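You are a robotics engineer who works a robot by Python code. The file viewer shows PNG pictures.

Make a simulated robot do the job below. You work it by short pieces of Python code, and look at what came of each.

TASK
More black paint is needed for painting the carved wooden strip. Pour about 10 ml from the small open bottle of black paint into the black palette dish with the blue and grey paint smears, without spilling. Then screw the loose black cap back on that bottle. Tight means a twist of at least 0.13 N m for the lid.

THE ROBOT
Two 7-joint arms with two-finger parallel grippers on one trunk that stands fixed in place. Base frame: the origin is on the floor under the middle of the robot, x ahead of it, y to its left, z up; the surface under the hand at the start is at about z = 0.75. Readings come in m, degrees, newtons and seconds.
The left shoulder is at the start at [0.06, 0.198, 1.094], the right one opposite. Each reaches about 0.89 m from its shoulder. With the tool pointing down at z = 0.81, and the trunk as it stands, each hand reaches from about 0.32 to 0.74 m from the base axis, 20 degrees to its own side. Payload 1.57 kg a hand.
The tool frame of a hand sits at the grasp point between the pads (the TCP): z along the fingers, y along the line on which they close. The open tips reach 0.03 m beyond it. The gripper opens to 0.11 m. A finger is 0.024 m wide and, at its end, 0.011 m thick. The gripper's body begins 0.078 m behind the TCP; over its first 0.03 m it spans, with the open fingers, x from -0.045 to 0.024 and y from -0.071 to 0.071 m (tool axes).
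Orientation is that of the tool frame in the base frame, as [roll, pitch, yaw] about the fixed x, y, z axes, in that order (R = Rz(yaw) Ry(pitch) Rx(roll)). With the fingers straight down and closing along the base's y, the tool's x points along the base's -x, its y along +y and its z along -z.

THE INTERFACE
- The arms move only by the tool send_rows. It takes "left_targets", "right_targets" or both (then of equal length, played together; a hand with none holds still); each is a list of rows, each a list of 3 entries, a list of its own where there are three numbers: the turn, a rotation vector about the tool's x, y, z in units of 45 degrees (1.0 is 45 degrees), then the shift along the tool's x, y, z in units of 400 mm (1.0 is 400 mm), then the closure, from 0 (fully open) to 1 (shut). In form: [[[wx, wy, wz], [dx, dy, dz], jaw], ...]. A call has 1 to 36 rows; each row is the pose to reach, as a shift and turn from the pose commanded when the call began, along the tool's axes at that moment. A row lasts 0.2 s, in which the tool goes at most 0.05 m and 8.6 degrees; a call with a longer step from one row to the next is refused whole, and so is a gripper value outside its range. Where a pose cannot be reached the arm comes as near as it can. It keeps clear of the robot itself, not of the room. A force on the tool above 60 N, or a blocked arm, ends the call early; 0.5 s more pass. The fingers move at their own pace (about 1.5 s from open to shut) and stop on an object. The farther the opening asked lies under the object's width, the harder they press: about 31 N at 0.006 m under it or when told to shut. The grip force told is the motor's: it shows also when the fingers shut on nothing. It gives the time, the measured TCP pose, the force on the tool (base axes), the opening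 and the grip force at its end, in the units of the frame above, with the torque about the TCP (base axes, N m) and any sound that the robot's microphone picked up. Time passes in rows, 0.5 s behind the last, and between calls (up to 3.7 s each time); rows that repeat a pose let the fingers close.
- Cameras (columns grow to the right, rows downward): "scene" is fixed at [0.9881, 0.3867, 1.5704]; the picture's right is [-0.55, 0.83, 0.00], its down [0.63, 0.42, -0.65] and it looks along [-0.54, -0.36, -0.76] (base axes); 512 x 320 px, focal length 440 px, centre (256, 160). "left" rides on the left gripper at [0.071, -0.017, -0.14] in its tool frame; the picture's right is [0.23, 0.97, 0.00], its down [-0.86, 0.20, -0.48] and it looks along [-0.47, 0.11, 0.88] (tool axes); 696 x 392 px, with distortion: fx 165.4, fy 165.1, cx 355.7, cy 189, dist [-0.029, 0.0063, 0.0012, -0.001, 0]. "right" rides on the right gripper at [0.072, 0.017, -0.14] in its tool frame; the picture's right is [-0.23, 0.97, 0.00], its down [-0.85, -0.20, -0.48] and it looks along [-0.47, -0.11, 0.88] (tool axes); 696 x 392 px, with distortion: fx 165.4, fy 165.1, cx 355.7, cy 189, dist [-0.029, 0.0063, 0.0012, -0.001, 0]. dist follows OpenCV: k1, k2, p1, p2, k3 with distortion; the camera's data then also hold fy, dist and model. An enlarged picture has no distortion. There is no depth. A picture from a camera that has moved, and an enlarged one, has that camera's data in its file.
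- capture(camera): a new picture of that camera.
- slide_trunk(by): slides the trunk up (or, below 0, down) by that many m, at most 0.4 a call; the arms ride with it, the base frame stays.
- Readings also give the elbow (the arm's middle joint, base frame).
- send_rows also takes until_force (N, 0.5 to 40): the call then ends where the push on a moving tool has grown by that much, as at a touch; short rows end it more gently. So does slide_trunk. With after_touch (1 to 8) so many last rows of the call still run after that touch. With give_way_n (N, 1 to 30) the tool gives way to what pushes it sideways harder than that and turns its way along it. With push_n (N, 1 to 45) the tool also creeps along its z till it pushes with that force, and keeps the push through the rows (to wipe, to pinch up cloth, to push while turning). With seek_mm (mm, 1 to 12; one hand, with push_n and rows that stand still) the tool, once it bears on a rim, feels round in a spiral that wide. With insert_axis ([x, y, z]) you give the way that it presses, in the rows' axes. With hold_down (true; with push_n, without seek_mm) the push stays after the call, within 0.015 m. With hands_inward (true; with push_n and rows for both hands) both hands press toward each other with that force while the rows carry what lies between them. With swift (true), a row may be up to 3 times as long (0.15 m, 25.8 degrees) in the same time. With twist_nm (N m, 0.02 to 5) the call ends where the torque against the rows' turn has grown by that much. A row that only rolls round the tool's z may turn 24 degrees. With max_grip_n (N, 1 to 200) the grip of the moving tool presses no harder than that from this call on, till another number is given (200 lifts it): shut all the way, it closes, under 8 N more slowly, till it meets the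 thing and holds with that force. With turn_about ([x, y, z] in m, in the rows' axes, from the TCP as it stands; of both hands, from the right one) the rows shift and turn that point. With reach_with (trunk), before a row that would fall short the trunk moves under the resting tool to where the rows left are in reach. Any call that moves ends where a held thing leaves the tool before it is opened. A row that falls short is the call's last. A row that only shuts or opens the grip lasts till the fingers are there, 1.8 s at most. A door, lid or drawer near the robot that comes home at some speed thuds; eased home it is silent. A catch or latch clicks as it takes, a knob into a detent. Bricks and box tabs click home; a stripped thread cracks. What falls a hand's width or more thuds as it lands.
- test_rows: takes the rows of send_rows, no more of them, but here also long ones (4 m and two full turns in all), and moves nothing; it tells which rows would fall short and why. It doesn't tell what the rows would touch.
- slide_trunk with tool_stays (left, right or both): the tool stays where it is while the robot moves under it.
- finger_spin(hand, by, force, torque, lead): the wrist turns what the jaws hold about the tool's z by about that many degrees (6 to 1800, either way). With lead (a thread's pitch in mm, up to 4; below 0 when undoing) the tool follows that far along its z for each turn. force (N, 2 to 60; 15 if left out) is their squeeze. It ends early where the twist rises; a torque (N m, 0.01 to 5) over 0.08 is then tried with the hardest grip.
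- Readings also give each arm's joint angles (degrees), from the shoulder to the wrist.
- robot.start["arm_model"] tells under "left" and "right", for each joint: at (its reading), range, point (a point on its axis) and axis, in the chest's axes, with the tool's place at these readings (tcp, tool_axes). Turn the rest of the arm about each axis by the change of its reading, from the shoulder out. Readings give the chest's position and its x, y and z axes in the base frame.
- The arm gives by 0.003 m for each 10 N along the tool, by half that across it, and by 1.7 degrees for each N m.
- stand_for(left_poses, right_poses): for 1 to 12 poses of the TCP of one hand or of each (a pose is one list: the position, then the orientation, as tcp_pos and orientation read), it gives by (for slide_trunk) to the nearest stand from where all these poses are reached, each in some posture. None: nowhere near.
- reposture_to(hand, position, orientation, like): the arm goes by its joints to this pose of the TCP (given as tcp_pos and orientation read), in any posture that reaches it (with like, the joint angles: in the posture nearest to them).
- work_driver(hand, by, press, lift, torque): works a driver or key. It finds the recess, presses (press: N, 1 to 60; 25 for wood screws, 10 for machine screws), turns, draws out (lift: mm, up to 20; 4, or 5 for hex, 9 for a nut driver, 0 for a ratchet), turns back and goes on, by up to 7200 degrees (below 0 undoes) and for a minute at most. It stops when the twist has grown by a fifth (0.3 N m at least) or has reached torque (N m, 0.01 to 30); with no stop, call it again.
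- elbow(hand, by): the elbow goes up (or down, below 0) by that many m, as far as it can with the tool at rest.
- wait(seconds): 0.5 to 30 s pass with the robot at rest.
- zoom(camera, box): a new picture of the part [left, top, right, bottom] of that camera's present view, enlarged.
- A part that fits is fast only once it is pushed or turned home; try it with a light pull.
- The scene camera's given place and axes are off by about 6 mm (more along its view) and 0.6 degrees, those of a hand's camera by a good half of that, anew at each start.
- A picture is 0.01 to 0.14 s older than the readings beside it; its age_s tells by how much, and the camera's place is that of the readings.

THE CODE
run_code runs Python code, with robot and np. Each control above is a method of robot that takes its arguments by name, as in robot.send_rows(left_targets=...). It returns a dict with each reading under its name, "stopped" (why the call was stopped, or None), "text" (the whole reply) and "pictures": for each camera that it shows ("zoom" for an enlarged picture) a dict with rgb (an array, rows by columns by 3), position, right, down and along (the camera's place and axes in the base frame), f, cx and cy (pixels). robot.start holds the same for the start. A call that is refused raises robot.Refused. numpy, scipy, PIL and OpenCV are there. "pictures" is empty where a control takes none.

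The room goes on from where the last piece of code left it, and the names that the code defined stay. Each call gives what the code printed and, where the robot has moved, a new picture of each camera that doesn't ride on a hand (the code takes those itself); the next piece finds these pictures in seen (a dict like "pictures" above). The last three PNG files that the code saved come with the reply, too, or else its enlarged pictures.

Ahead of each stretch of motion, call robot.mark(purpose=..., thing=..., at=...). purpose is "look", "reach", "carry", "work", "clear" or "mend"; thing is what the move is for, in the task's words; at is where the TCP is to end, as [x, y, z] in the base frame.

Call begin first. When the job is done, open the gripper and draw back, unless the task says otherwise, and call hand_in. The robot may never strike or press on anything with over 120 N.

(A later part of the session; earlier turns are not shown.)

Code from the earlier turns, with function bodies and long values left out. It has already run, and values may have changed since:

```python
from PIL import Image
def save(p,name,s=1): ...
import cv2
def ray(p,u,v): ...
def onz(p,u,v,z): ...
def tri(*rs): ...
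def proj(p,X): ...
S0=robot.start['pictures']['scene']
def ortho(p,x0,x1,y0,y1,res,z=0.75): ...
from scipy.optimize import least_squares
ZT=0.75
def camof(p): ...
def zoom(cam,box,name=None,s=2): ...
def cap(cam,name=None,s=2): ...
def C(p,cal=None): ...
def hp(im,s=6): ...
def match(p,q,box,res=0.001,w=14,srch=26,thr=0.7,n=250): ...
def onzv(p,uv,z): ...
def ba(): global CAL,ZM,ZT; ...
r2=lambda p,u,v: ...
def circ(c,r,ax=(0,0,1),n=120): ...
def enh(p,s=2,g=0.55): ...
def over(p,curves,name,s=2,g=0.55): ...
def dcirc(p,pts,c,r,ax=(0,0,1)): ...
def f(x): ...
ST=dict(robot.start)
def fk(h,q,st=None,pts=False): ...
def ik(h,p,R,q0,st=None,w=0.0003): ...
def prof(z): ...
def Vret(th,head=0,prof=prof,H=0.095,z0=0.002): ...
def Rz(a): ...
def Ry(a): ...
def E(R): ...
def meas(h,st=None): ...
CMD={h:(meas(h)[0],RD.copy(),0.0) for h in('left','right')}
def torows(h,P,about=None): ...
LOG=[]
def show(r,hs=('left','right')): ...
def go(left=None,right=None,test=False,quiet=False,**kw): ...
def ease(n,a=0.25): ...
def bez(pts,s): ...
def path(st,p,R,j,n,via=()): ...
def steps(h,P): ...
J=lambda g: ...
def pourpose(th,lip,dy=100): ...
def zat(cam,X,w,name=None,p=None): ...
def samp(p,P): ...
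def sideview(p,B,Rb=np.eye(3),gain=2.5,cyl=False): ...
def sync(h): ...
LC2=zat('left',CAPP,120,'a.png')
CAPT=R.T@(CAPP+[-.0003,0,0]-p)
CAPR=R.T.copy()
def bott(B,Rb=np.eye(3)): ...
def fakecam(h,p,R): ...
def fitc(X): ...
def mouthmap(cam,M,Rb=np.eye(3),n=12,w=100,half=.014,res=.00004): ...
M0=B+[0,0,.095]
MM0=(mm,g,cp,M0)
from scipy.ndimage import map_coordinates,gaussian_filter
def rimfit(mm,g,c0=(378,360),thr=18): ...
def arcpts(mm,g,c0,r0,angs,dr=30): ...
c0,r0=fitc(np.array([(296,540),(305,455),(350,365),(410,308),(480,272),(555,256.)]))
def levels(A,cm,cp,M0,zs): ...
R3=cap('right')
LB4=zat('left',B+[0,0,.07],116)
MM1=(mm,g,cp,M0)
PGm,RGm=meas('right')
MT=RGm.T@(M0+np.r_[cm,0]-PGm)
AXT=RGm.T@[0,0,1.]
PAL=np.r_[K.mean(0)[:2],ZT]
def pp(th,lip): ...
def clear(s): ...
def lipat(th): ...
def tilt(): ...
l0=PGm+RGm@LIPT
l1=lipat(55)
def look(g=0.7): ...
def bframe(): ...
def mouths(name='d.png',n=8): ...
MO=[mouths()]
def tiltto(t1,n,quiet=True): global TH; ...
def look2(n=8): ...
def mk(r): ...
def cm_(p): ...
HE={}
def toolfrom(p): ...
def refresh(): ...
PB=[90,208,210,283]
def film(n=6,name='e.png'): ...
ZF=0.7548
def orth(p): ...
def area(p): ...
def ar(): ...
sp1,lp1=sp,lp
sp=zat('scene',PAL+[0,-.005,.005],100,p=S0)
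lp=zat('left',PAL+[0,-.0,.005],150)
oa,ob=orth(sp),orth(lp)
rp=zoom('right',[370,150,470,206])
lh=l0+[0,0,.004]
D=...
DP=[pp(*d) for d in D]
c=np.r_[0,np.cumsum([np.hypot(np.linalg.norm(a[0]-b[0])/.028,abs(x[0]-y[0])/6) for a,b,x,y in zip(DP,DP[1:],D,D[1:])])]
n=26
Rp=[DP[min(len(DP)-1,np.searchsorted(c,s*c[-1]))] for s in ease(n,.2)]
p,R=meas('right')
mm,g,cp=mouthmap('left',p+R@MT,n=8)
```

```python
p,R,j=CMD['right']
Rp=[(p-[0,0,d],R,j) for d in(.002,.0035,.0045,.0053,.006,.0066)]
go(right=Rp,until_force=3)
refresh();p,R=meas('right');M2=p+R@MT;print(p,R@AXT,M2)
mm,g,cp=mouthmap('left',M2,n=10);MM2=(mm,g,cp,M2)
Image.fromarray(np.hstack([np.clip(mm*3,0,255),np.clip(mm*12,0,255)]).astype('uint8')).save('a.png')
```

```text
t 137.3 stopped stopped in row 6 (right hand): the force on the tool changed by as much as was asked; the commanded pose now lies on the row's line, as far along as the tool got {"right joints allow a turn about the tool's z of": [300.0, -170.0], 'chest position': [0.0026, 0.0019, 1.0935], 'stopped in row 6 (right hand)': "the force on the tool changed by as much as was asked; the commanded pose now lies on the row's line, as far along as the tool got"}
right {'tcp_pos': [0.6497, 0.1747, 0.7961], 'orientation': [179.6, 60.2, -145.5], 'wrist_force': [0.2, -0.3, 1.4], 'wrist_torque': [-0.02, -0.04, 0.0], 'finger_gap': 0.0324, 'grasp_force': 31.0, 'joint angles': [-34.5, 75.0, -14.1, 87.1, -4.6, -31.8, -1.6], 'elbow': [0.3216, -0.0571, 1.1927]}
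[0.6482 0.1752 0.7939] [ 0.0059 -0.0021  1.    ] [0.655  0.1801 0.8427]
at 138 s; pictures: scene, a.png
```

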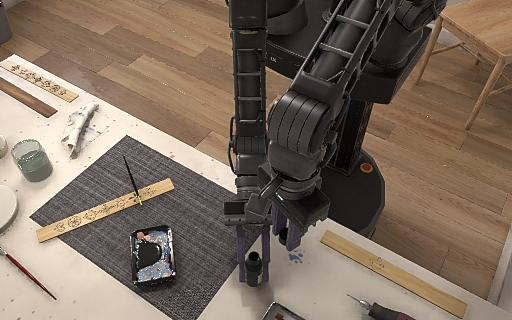

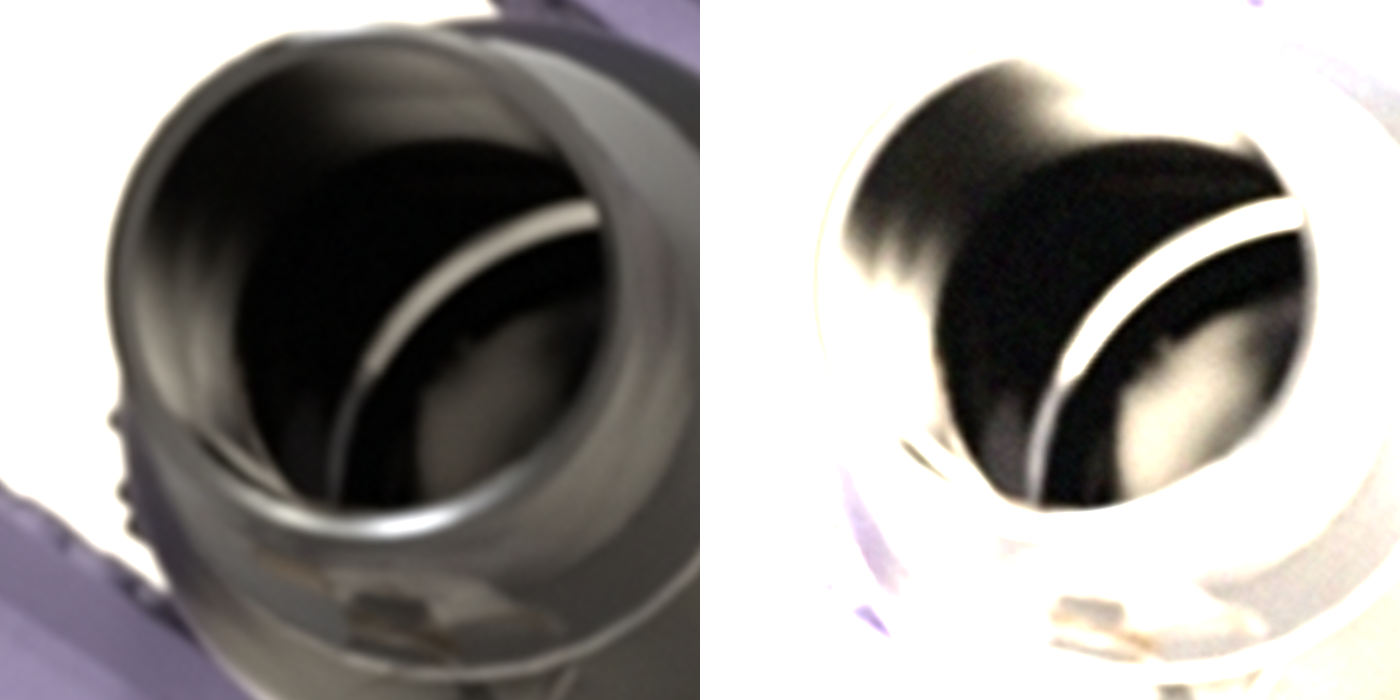

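```python
m1=MM1[0].mean(2);cm1,_=rimfit(MM1[0],g,(345,385));c1=(cm1-g[0])/(g[1]-g[0])
def grad(m):
    m=gaussian_filter(np.log(m+8),3);return np.hypot(*np.gradient(m))
G1,G2=grad(m1),grad(mm.mean(2));yy,xx=np.mgrid[:700,:700];rr=np.hypot(xx-c1[0],yy-c1[1]);k=(rr>225)&(rr<275)
best=max((np.corrcoef(G1[yy[k],xx[k]],G2[yy[k]+dy,xx[k]+dx])[0,1],dx,dy) for dx in range(0,28) for dy in range(-116,-95));print(best)
cm2=cm1+np.array(best[1:])*(g[1]-g[0])
c2,r2_=fitc(np.array([(335,490),(350,410),(400,325),(470,260),(530,226),(590,211.)]))
A2=arcpts(mm,g,c2,r2_,np.arange(186,258,2),20);print(cm2,fitc(A2))
print(levels(A2,cm2,cp,M2,np.arange(.016,.04,.002)))
A1=arcpts(MM1[0],g,c0+[-25,18],r0,np.arange(187,254,2),25);print(levels(A1,cm1,MM1[2],MM1[3],np.arange(.03,.046,.002)))
print(area(zoom('scene',PB)))
rp=zat('right',PAL,240,'a.png');print(C(rp)['position'])
```

```text
(np.float64(0.6469323686392748), 13, -110)
[ 0.0008 -0.0027] (array([0.0118, 0.007 ]), np.float64(0.012622524626415834))
0.016 0.01856 0.00014
0.018 0.01806 0.00013
0.02 0.01756 0.00012
0.022 0.01706 0.00011
0.024 0.01656 0.0001
0.026 0.01607 0.0001
0.028 0.01557 0.0001
0.03 0.01507 0.00011
0.032 0.01458 0.00013
0.034 0.01409 0.00015
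0.036 0.0136 0.00017
0.038 0.01311 0.0002
[0.0496 0.0424 0.2418]
0.03 0.01656 0.00011
0.032 0.01608 0.0001
0.034 0.0156 8e-05
0.036 0.01512 7e-05
0.038 0.01464 6e-05
0.04 0.01417 5e-05
0.042 0.01369 4e-05
0.044 0.01322 4e-05
[0.0451 0.0377 0.2404]
(np.float64(18.5), (np.float64(0.7324), np.float64(-0.0295)))
[0.5091 0.0994 0.8013]
at 142 s; pictures: a.png
```

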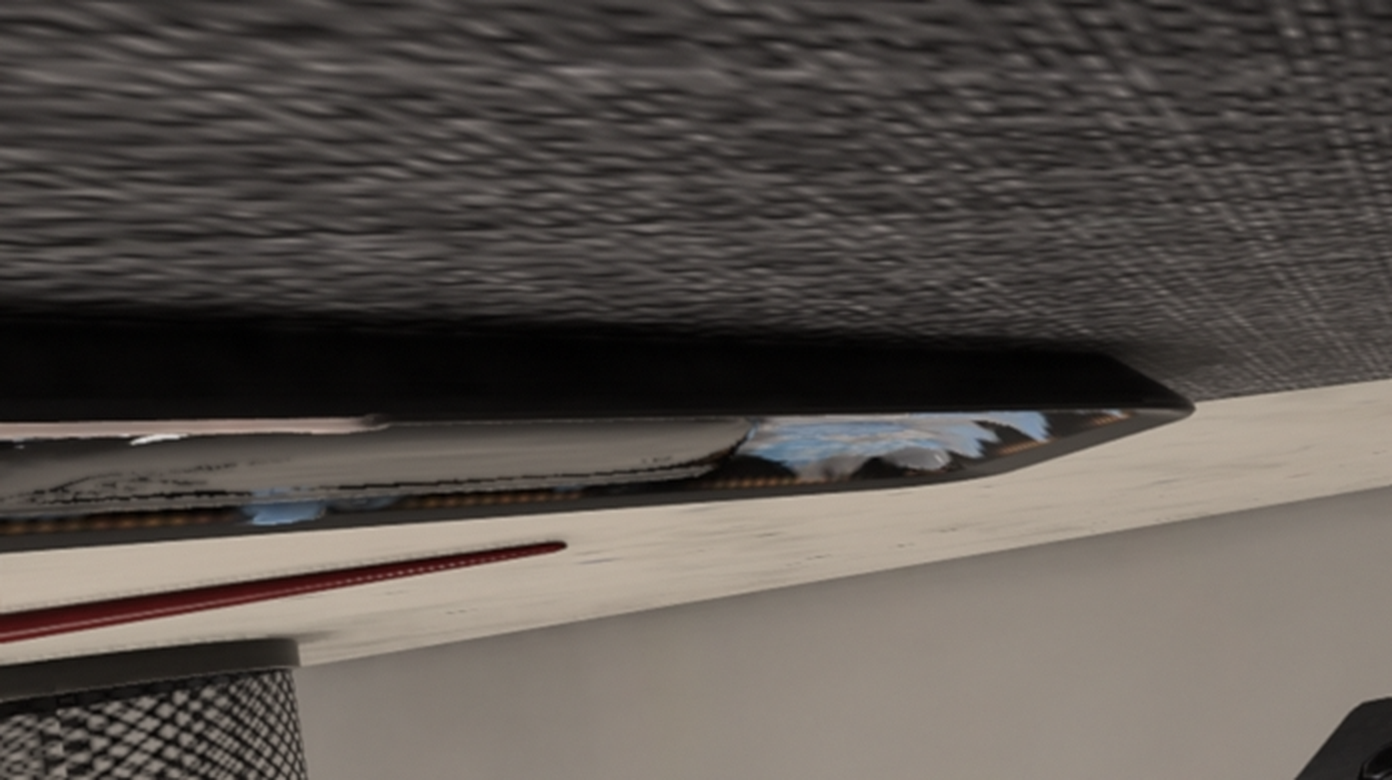

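```python
LB5=zat('left',M2-[0,0,.025],116)
def bigmap(p,M,lo=-.016,hi=.034,res=.00007):
    g_=np.arange(lo,hi,res);U,V=np.meshgrid(g_,g_);return samp(p,M+np.stack([U,V,0*U],-1)),g_
cm0,_=rimfit(MM0[0],g)
Ma,Mb,Mc=M0+np.r_[cm0,0],M0+np.r_[cm1,0],M2+np.r_[cm2,0]
ims=[]
for p_,M_ in((LB4,Mb),(LB5,Mc)):
    im,g_=bigmap(p_,M_);im=(255*(im/255.)**.55).astype('uint8');c=C(p_)['position']-M_
    for z,r in((.095,.0105),(.0775,.0135),(.066,.017),(.047,.0172),(.012,.0172),(.002,.017)):
        X=circ([0,0,z-.095],r);Y=c[:2]+(X[:,:2]-c[:2])*c[2]/(c[2]+.095-z)
        for u_,v_ in (Y-g_[0])/.00007:cv2.circle(im,(int(u_),int(v_)),1,(255,0,0),-1)
    ims.append(im)
Image.fromarray(np.hstack(ims)).save('a.png')
sp=zat('scene',PAL,100,p=S0);oa=orth(sp);Image.fromarray((255*(oa/255.)**.6).astype('uint8')).save('b.png')
rp=zoom('right',[40,130,260,254])
def side(p):
    cpos=C(p)['position'];v=PAL-cpos;v[2]=0;v/=np.linalg.norm(v);s=np.cross(v,[0,0,1.])
    Z,U=np.meshgrid(np.arange(.03,-.015,-.0001),np.arange(-.075,.075,.0001),indexing='ij')
    return (255*(samp(p,PAL+U[...,None]*s+Z[...,None]*[0,0,1.])/255.)**.6).astype('uint8')
Image.fromarray(np.vstack([side(rp),side(R3)])).save('c.png')
```

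```text
at 147 s; pictures: a.png, b.png, c.png
```

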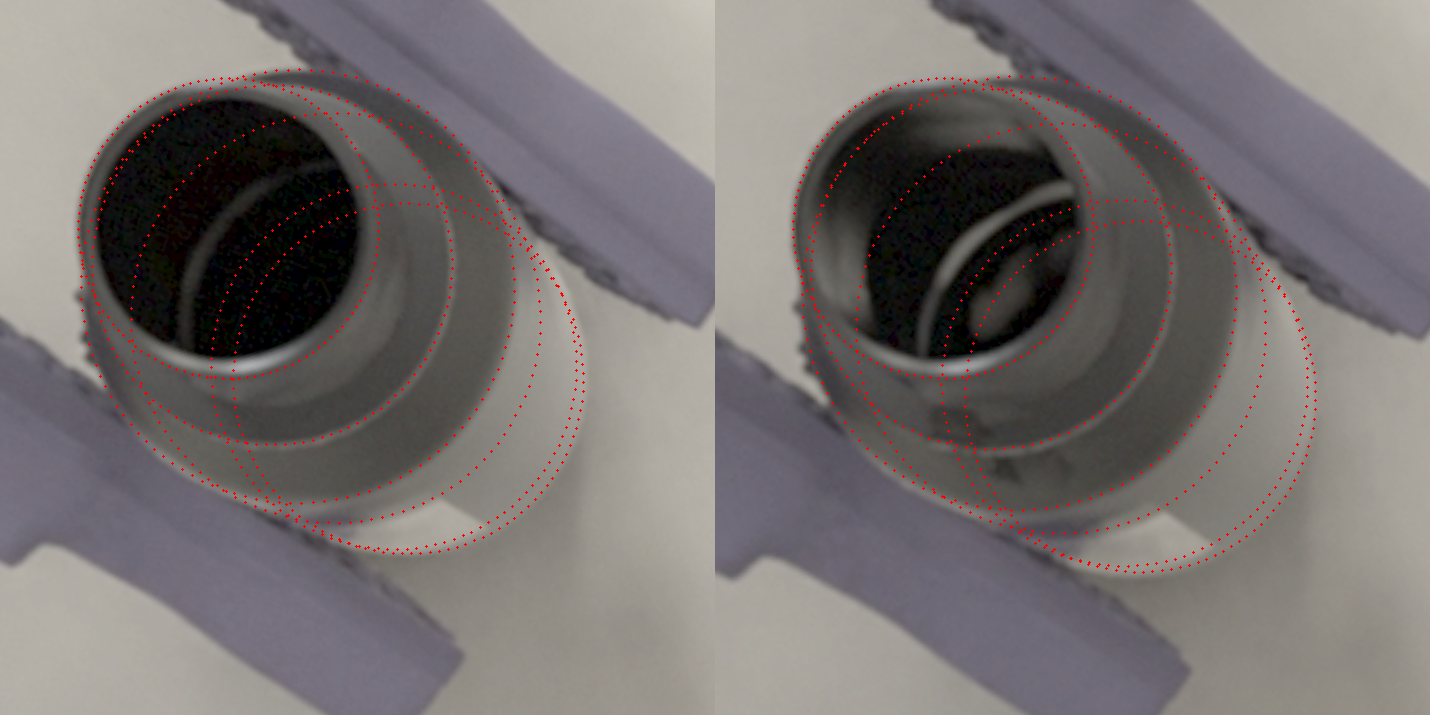

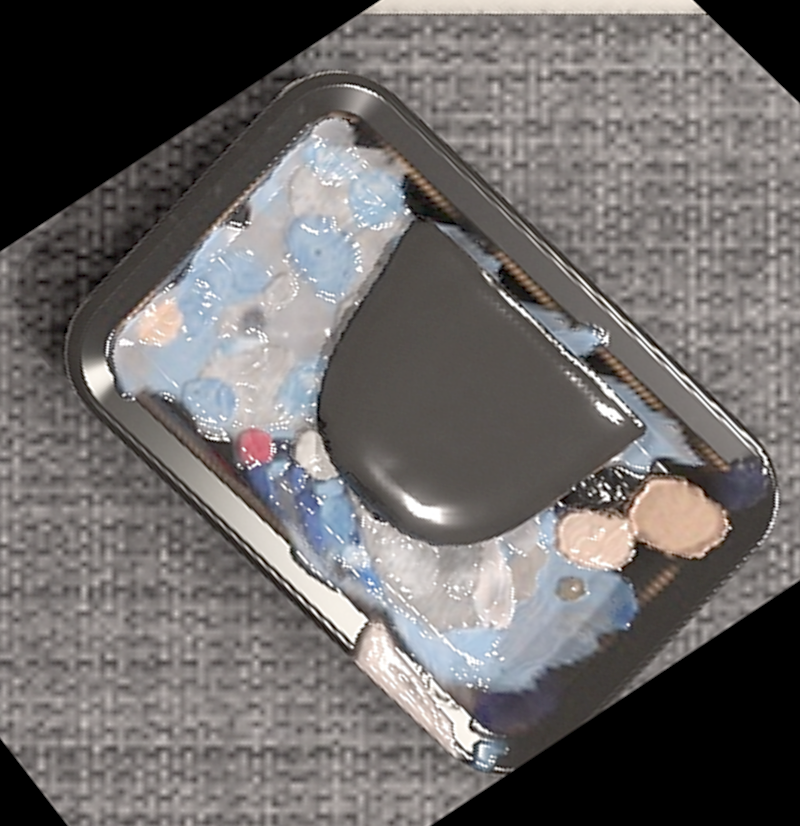

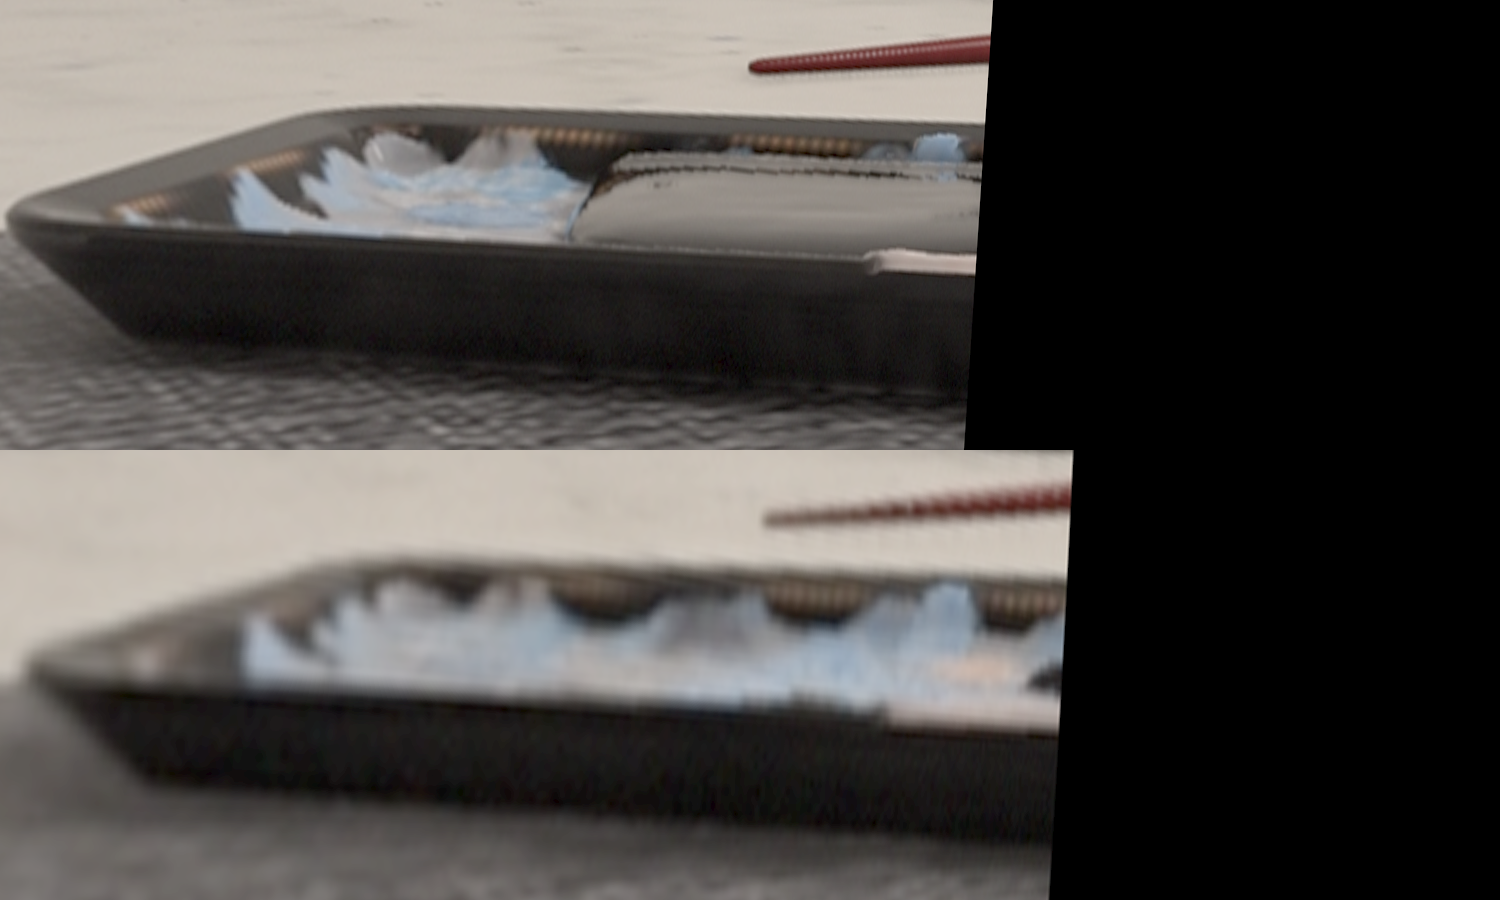

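```python
mm,g,cp=mouthmap('left',M2,n=16);MM3=(mm,g,cp,M2);print(cp,MM2[2])
f_=lambda m:(255*np.clip(m/70,0,1)**.5).astype('uint8')
Image.fromarray(np.hstack([f_(MM1[0]),f_(mm)])).save('a.png')
rp=zoom('right',[0,150,200,262]);rq=zoom('right',[60,160,170,222])
Image.fromarray(np.vstack([side(rp),side(rq)])).save('b.png')
lp=zat('left',PAL+[0,-.0,.005],130);ob=orth(lp);Image.fromarray((255*(np.hstack([oa,ob])/255.)**.6).astype('uint8')).save('c.png')
```

```text
[0.7054 0.2198 1.0846] [0.7054 0.2198 1.0846]
at 153 s; pictures: a.png, b.png, c.png
```

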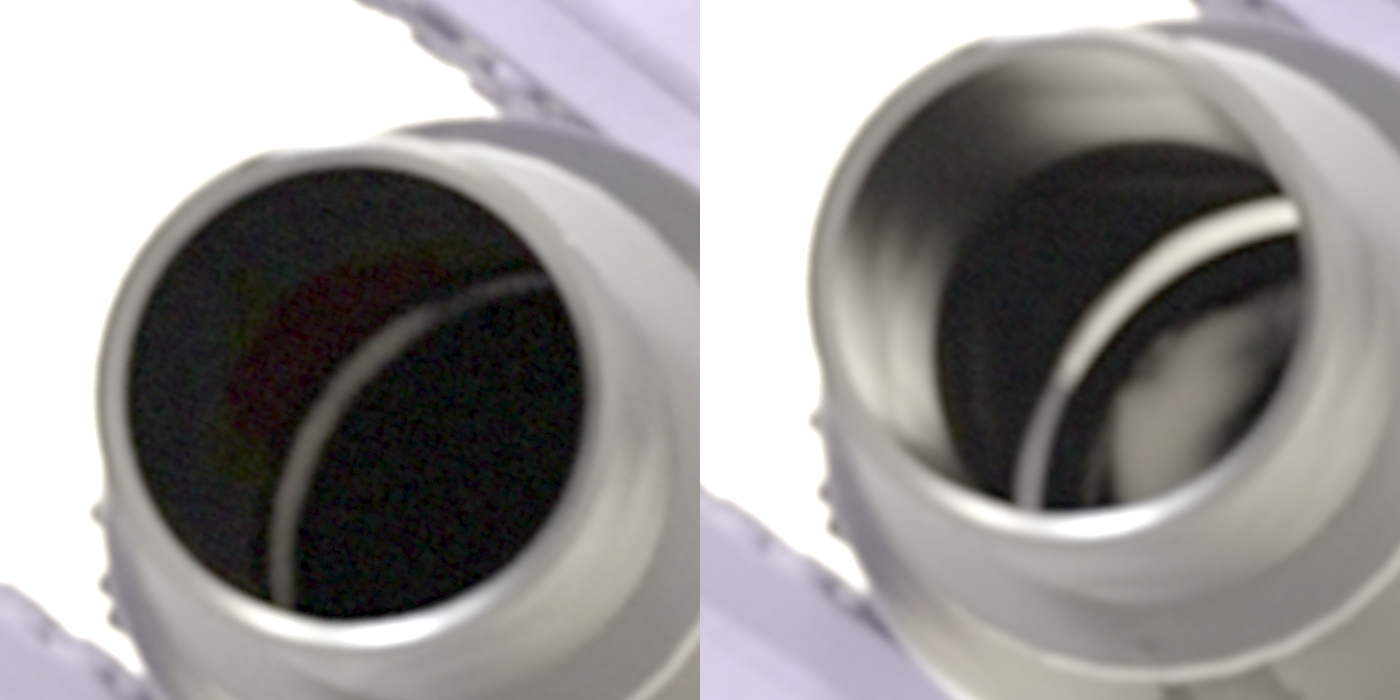

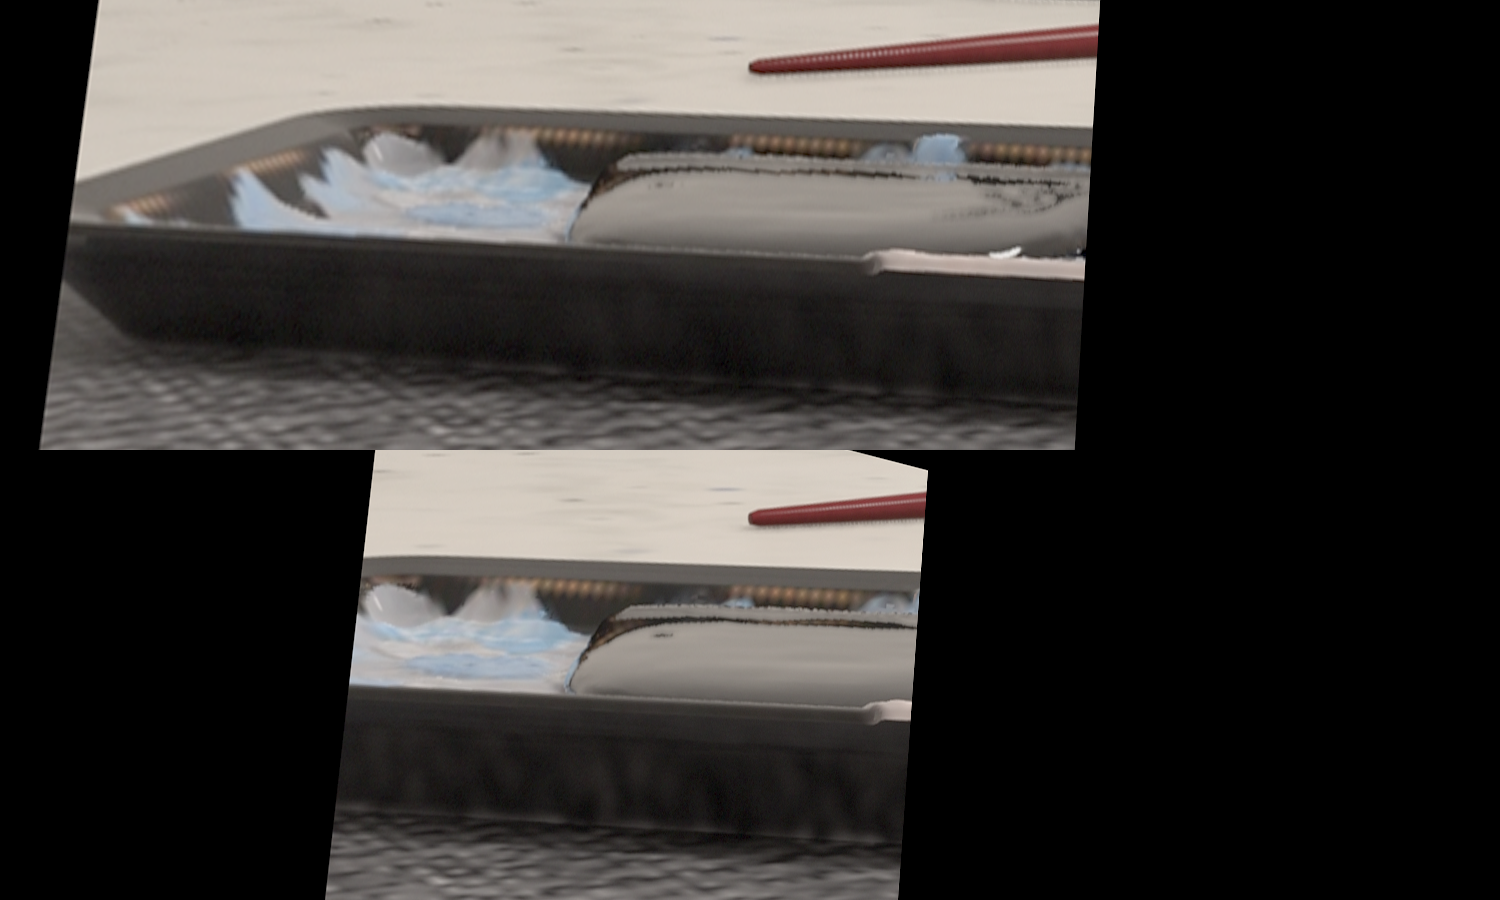

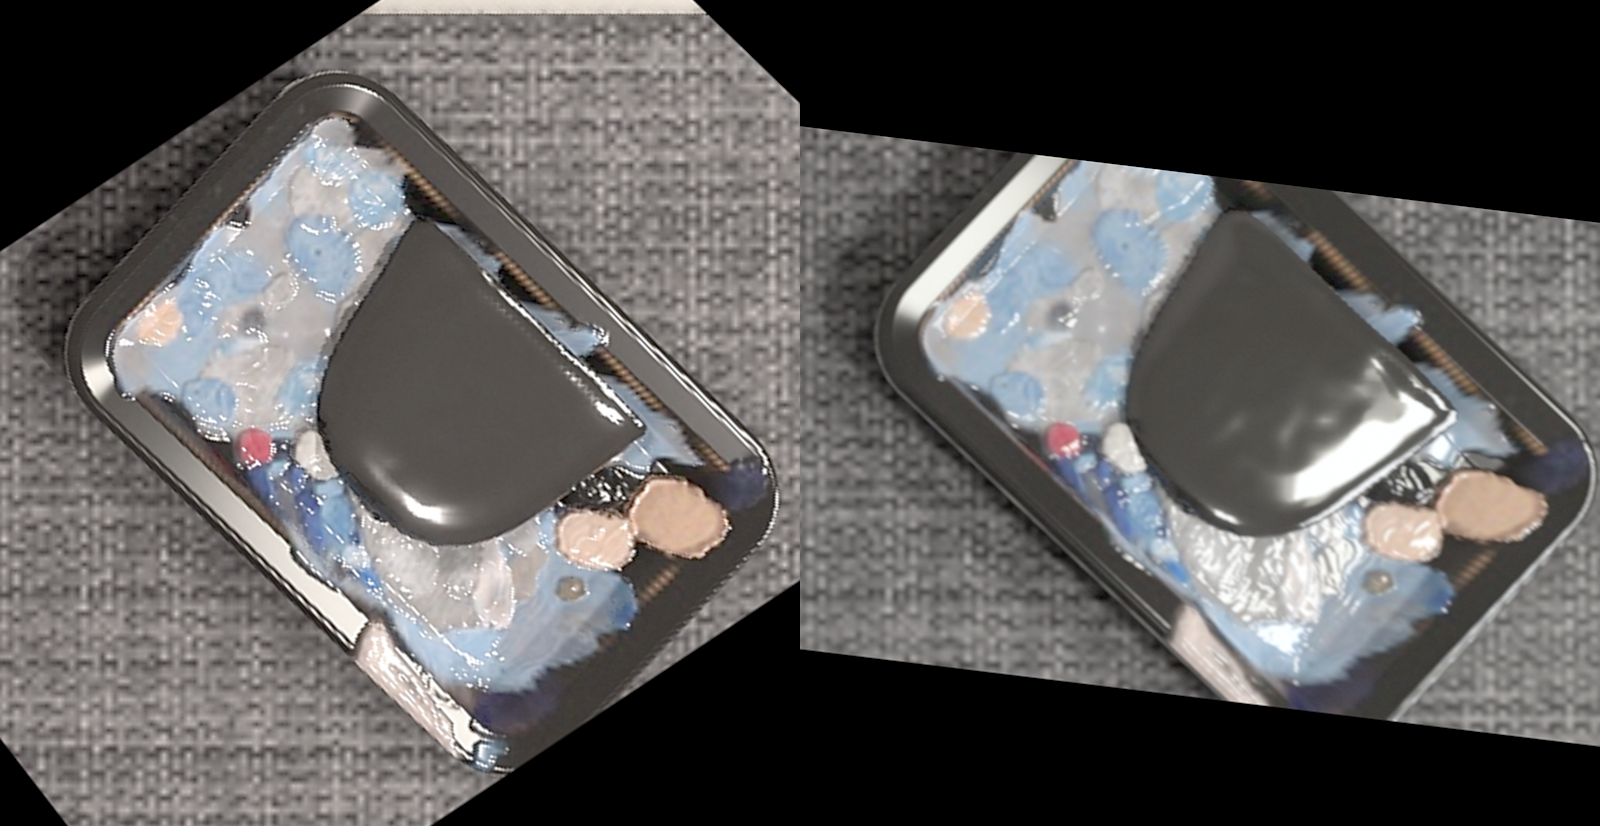

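```python
c2,r2_=fitc(np.array([(325,490),(345,410),(395,325),(470,255),(530,224),(590,210.)]))
A3=arcpts(mm,g,c2,r2_,np.arange(188,258,2),20);ca,ra=fitc(A3);c=levels(A3,cm2,cp,M2,np.arange(.022,.04,.002))
o=np.linalg.norm(ca-cm2);Dd=c[2]*o/(np.linalg.norm(c[:2])-o);print('own fit z,r',.095-Dd,ra*(c[2]+Dd)/c[2])
cR=C(rp)['position'];v_=PAL-cR;v_[2]=0;v_/=np.linalg.norm(v_);s_=np.cross(v_,[0,0,1.]);cS=C(sp)['position']
def rs(u,v):
    X=PAL+(u*.0001-.075)*s_+[0,0,.03-v*.0001];d=X-cR;return cR,d/np.linalg.norm(d)
def ro(u,v):
    X=np.array([.81-v*.0002,.06-u*.0002,ZF]);d=X-cS;return cS,d/np.linalg.norm(d)
print('blue blob',tri(rs(478,213),ro(322,252)))
print('blue blob2',tri(rs(535,185),ro(376,200)))
print('corner base',tri(rs(592,184),ro(412,216)))
print('smear top',tri(rs(938,134),ro(602,336)))
print('pink',tri(rs(872,257),ro(372,622)))
for a,b in(((650,152),(440,240)),((800,156),(510,310)),((940,160),(570,372)),((1050,166),(612,412))):print('top',tri(rs(*a),ro(*b)))
```

```text
0.022 0.01708 0.0001
0.024 0.01658 0.0001
0.026 0.01609 0.0001
0.028 0.01559 0.00012
0.03 0.01509 0.00013
0.032 0.0146 0.00015
0.034 0.01411 0.00017
0.036 0.01362 0.0002
0.038 0.01313 0.00022
own fit z,r 0.021781941715844313 0.01713922887536794
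blue blob (array([ 0.7595, -0.0044,  0.7542]), [0.0002, 0.0002])
blue blob2 (array([ 0.7699, -0.0154,  0.7547]), [0.0001, 0.0001])
corner base (array([ 0.7671, -0.0218,  0.755 ]), [0.0005, 0.0005])
smear top (array([ 0.7455, -0.0554,  0.7615]), [0.0012, 0.0012])
pink (array([ 0.6882, -0.0108,  0.7611]), [0.0005, 0.0005])
top (array([ 0.7629, -0.0264,  0.7585]), [0.0002, 0.0002])
top (array([ 0.7496, -0.0391,  0.7593]), [0.0005, 0.0005])
top (array([ 0.7377, -0.0503,  0.7599]), [0.0009, 0.0009])
top (array([ 0.7296, -0.0589,  0.7596]), [0.0008, 0.0008])
at 153 s; pictures: none, as the robot has not moved
```

```python
refresh();sync('left')
SM=zat('scene',M2,50,p=S0)
RC=Rz(79.8)@CAPR.T
MO_=np.array([.6553,.1788,ZT+.095])
def cappose(top,R):return (np.array(top)-R@CAPT,R,J(.018))
tg=cappose(MO_+[0,0,.016+.010],RC)
Lp=path(CMD['left'],tg[0],RC,J(.018),9,via=[tg[0]+[0,0,.05]])
robot.mark(purpose='carry',thing='loose black cap',at=cappose(MO_+[0,0,.006],RC)[0].tolist())
go(Lp);print(tg[0])
def capview():
    for i in range(8):cap('left')
    refresh();p,R=meas('left');top=p+R@CAPT;ax=R@CAPR[:,2];print('cap top',top,ax)
    cs=[circ(top,.0135,ax),circ(top-.016*ax,.0135,ax)]+bott(MO_-[0,0,.095])[:3]
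    a=zat('left',MO_,116);b=zat('scene',MO_,56,p=S0);over(a,cs,'a.png');over(b,cs,'b.png');return a,b,top
LV,SV,top=capview();over(SM,bott(MO_-[0,0,.095])[:3],'c.png')
```

```text
t 158.5 stopped None {"left joints allow a turn about the tool's z of": [360.0, -20.0], 'chest position': [0.0028, 0.0018, 1.0935]}
left {'tcp_pos': [0.6583, 0.1774, 0.8901], 'orientation': [-179.7, -0.4, -20.2], 'wrist_force': [0.3, 0.1, 0.1], 'wrist_torque': [-0.01, -0.02, -0.02], 'finger_gap': 0.0259, 'grasp_force': 30.5, 'joint angles': [-14.7, 58.2, -22.7, 59.0, -1.2, 65.0, 162.6], 'elbow': [0.3351, 0.1899, 1.2426]}
[0.658  0.1777 0.8893]
cap top [0.6565 0.1791 0.871 ] [-0.0028 -0.0016  1.    ]
at 159 s; pictures: scene, a.png, b.png, c.png
```

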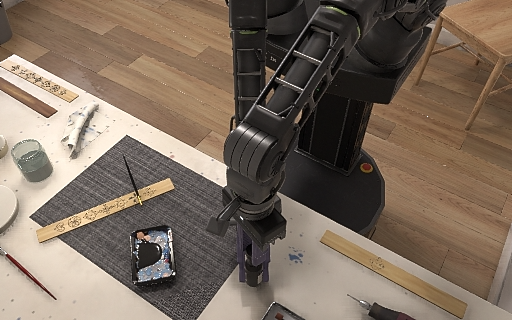

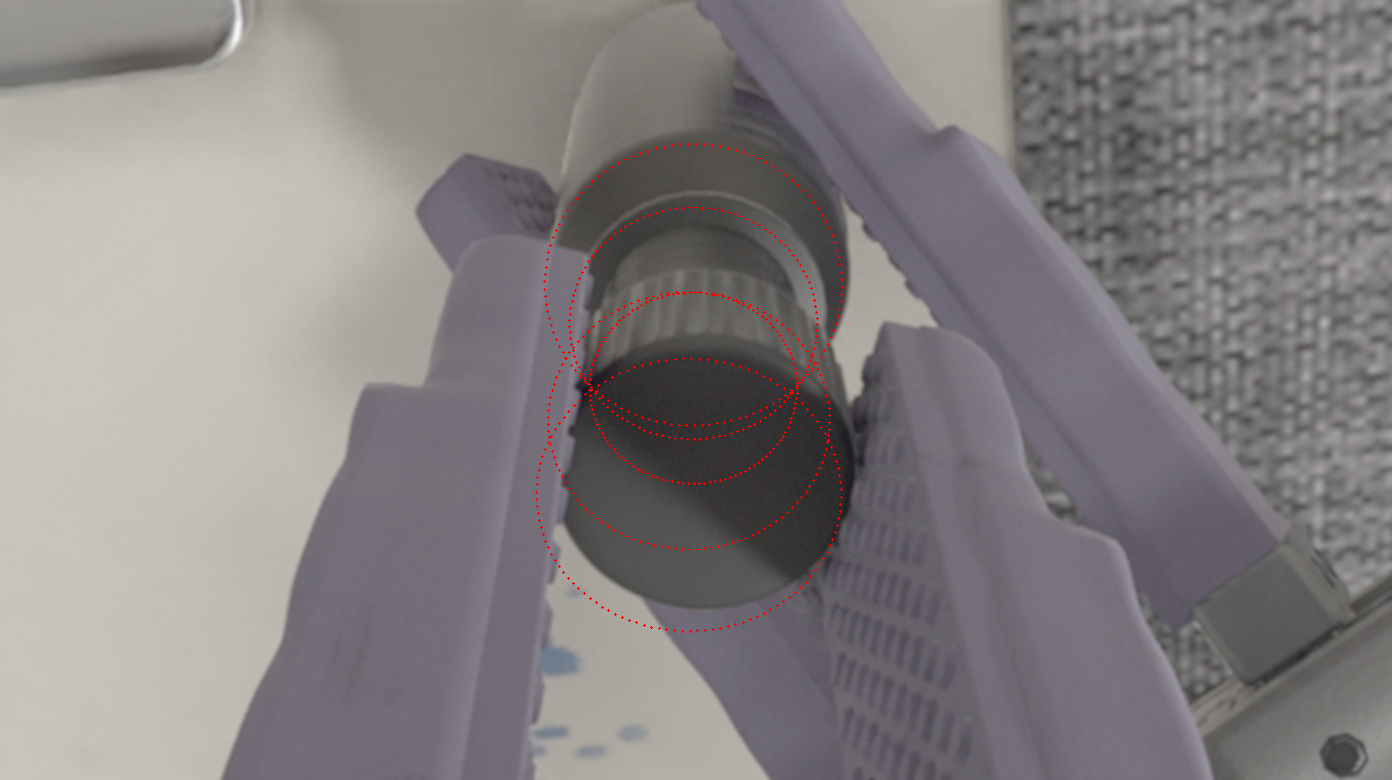

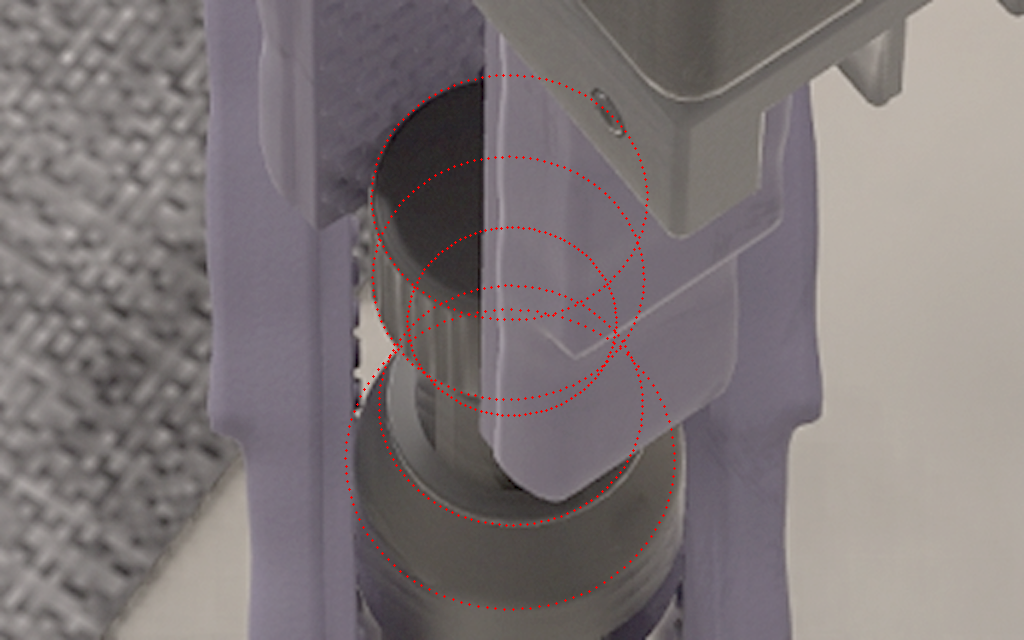

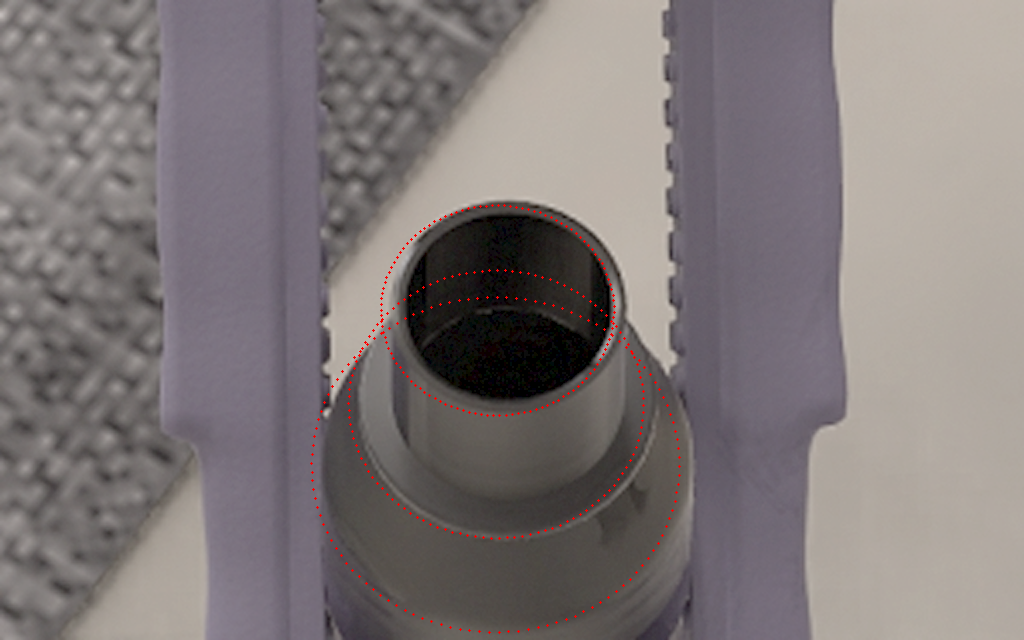

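```python
def fitxy(p,pts,z,r):
    X=onzv(C(p),np.array(pts,float)/2,z)[:,:2]
    s=least_squares(lambda c:(np.linalg.norm(X-c,axis=1)-r)*1000,MO_[:2]);return s.x,s.fun.round(2)
capL=[(706,608),(855,470),(700,336),(563,515),(620,580),(795,578),(800,378)]
flL=[(700,191),(625,217),(596,252),(770,214),(812,260),(825,300)]
shL=[(700,131),(610,160),(570,200),(848,270)]
capS=[(372,200),(400,122),(450,88),(420,288),(470,315)]
flS=[(510,535),(360,410),(657,410),(400,495),(620,493)]
zt=top[2]
a=fitxy(LV,capL,zt-.0004,.0133);b=fitxy(LV,flL,ZT+.0778,.0133);b2=fitxy(LV,shL,ZT+.066,.017);print(a,b,b2,'left rel',a[0]-b[0])
a_=fitxy(SV,capS,zt-.0004,.0133);b_=fitxy(SM,flS,ZT+.0778,.0133);print(a_,b_,'scene rel',a_[0]-b_[0])
p,R=toolfrom(LV);print('cap in tool',R.T@(np.r_[a[0],zt]-p),HE['left'][0])
print(toolfrom(LC2)[0],LOG[1]['left_tcp_pos'])
```

```text
(array([0.6584, 0.1776]), array([ 0.03,  0.09,  0.04, -0.21, -0.45, -0.13, -0.72])) (array([0.6571, 0.1777]), array([ 0.18,  0.09, -0.14, -0.17, -0.11,  0.13])) (array([0.6567, 0.178 ]), array([ 0.02, -0.08,  0.08,  0.02])) left rel [ 0.0013 -0.0001]
(array([0.6564, 0.1788]), array([-0.03,  0.1 , -0.01, -0.14,  0.17])) (array([0.6549, 0.1799]), array([-0.23,  0.3 ,  0.28,  0.14,  0.16])) scene rel [ 0.0015 -0.0011]
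cap in tool [-0.0008  0.0007  0.0195] [ 0.0715 -0.0168 -0.1401]
[0.6598 0.0787 0.7854] [0.659, 0.0769, 0.7848]
at 159 s; pictures: none, as the robot has not moved
```

```python
p,R=toolfrom(LV)
for uv in((885,324),(590,255)):
    o,d=ray(C(LV),uv[0]/2,uv[1]/2);o=R.T@(o-p);d=R.T@d;print(o+d*(.03-o[2])/d[2])
p,R,j=CMD['left'];dxy=np.array([-.0014,.0005,0])
Lp=[(p+dxy*min(1,d/.006)-[0,0,d],R,j) for d in(.003,.006,.009,.0115,.014,.016,.018,.0195,.021,.0225,.024,.0255)]
go(Lp,until_force=4);show(ST,['right'])
LV,SV,top=capview()
```

```text
[0.0132 0.0144 0.03  ]
[ 0.0135 -0.0129  0.03  ]
t 165.9 stopped stopped in row 11 (left hand): the force on the tool changed by as much as was asked; the commanded pose now lies on the row's line, as far along as the tool got {"left joints allow a turn about the tool's z of": [360.0, -20.0], 'chest position': [0.0027, 0.0017, 1.0935], 'stopped in row 11 (left hand)': "the force on the tool changed by as much as was asked; the commanded pose now lies on the row's line, as far along as the tool got"}
left {'tcp_pos': [0.657, 0.178, 0.8691], 'orientation': [-179.8, -0.3, -20.1], 'wrist_force': [0.0, 0.4, 0.6], 'wrist_torque': [-0.03, 0.05, 0.02], 'finger_gap': 0.0259, 'grasp_force': 30.4, 'joint angles': [-14.1, 59.7, -22.6, 59.9, -0.9, 62.7, 162.4], 'elbow': [0.3379, 0.192, 1.2312]}
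t 165.9 stopped stopped in row 11 (left hand): the force on the tool changed by as much as was asked; the commanded pose now lies on the row's line, as far along as the tool got {'chest position': [0.0027, 0.0017, 1.0935], 'arm_model': {'left': {'at': [6.37, 4.45, 0.86, 102.81, -21.13, 71.89, 0.96], 'range': [[-129.0, 129.0], [-84.0, 118.0], [-147.0, 147.0], [2.0, 147.0], [-164.0, 164.0], [-81.0, 81.0], [-172.0, 172.0]], 'point': [[0.0585, 0.143, -0.1502], [0.0582, 0.1978, 0.0004], [0.0652, 0.2301, 0.0867], [0.1173, 0.3078, 0.2843], [0.2299, 0.3189, 0.2833], [0.4465, 0.3153, 0.213], [0.4467, 0.3153, 0.143]], 'axis': [[-0.0015, 0.3424, 0.9396], [-0.1103, 0.9338, -0.3405], [-0.0755, -0.3495, -0.9339], [-0.0955, 0.9348, -0.3421], [-0.9511, 0.0157, 0.3084], [0.0168, 0.9999, 0.0008], [-0.0026, -0.0008, 1.0]], 'slides': [False, False, False, False, False, False, False], 'tcp': [0.4472, 0.3155, -0.03], 'tool_axes': [[-1.0, 0.0001, -0.0026], [0.0001, 1.0, 0.0008], [0.0026, 0.0008, -1.0]]}, 'right': {'at': [-27.66, 27.58, -11.84, 78.37, -13.89, 80.75, 19.84], 'range': [[-129.0, 129.0], [-84.0, 118.0], [-147.0, 147.0], [2.0, 147.0], [-164.0, 164.0], [-81.0, 81.0], [-172.0, 172.0]], 'point': [[0.0585, -0.144, -0.1503], [0.0582, -0.199, 0.0002], [0.096, -0.2085, 0.084], [0.2153, -0.2175, 0.267], [0.323, -0.1878, 0.2846], [0.5346, -0.1115, 0.2485], [0.5348, -0.1115, 0.1785]], 'axis': [[0.0015, 0.3434, -0.9392], [-0.4647, 0.8319, 0.3034], [0.4087, -0.1025, 0.9069], [-0.2936, 0.9261, 0.2369], [0.9288, 0.335, -0.1584], [-0.3393, 0.9407, -0.0001], [0.0023, 0.0007, -1.0]], 'slides': [False, False, False, False, False, False, False], 'tcp': [0.5352, -0.1113, 0.0055], 'tool_axes': [[-1.0, 0.0001, -0.0023], [0.0001, 1.0, 0.0007], [0.0023, 0.0007, -1.0]]}}, "left joints allow a turn about the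 tool's z of": [360.0, -20.0], "right joints allow a turn about the tool's z of": [300.0, -170.0], 'stopped in row 6 (right hand)': "the force on the tool changed by as much as was asked; the commanded pose now lies on the row's line, as far along as the tool got", 'stopped in row 11 (left hand)': "the force on the tool changed by as much as was asked; the commanded pose now lies on the row's line, as far along as the tool got"}
right {'tcp_pos': [0.6499, 0.1746, 0.796], 'orientation': [179.6, 60.3, -145.5], 'wrist_force': [-0.2, 0.0, 0.1], 'wrist_torque': [0.02, -0.06, -0.05], 'finger_gap': 0.0324, 'grasp_force': 31.4, 'joint angles': [-34.5, 75.1, -14.1, 87.1, -4.6, -31.9, -1.6], 'elbow': [0.3216, -0.0571, 1.1927], 'mean force': [-0.08, 0.08, -0.48]}
cap top [0.6535 0.1793 0.8486] [0.0008 0.0001 1.    ]
at 167 s; pictures: scene, a.png, b.png
```

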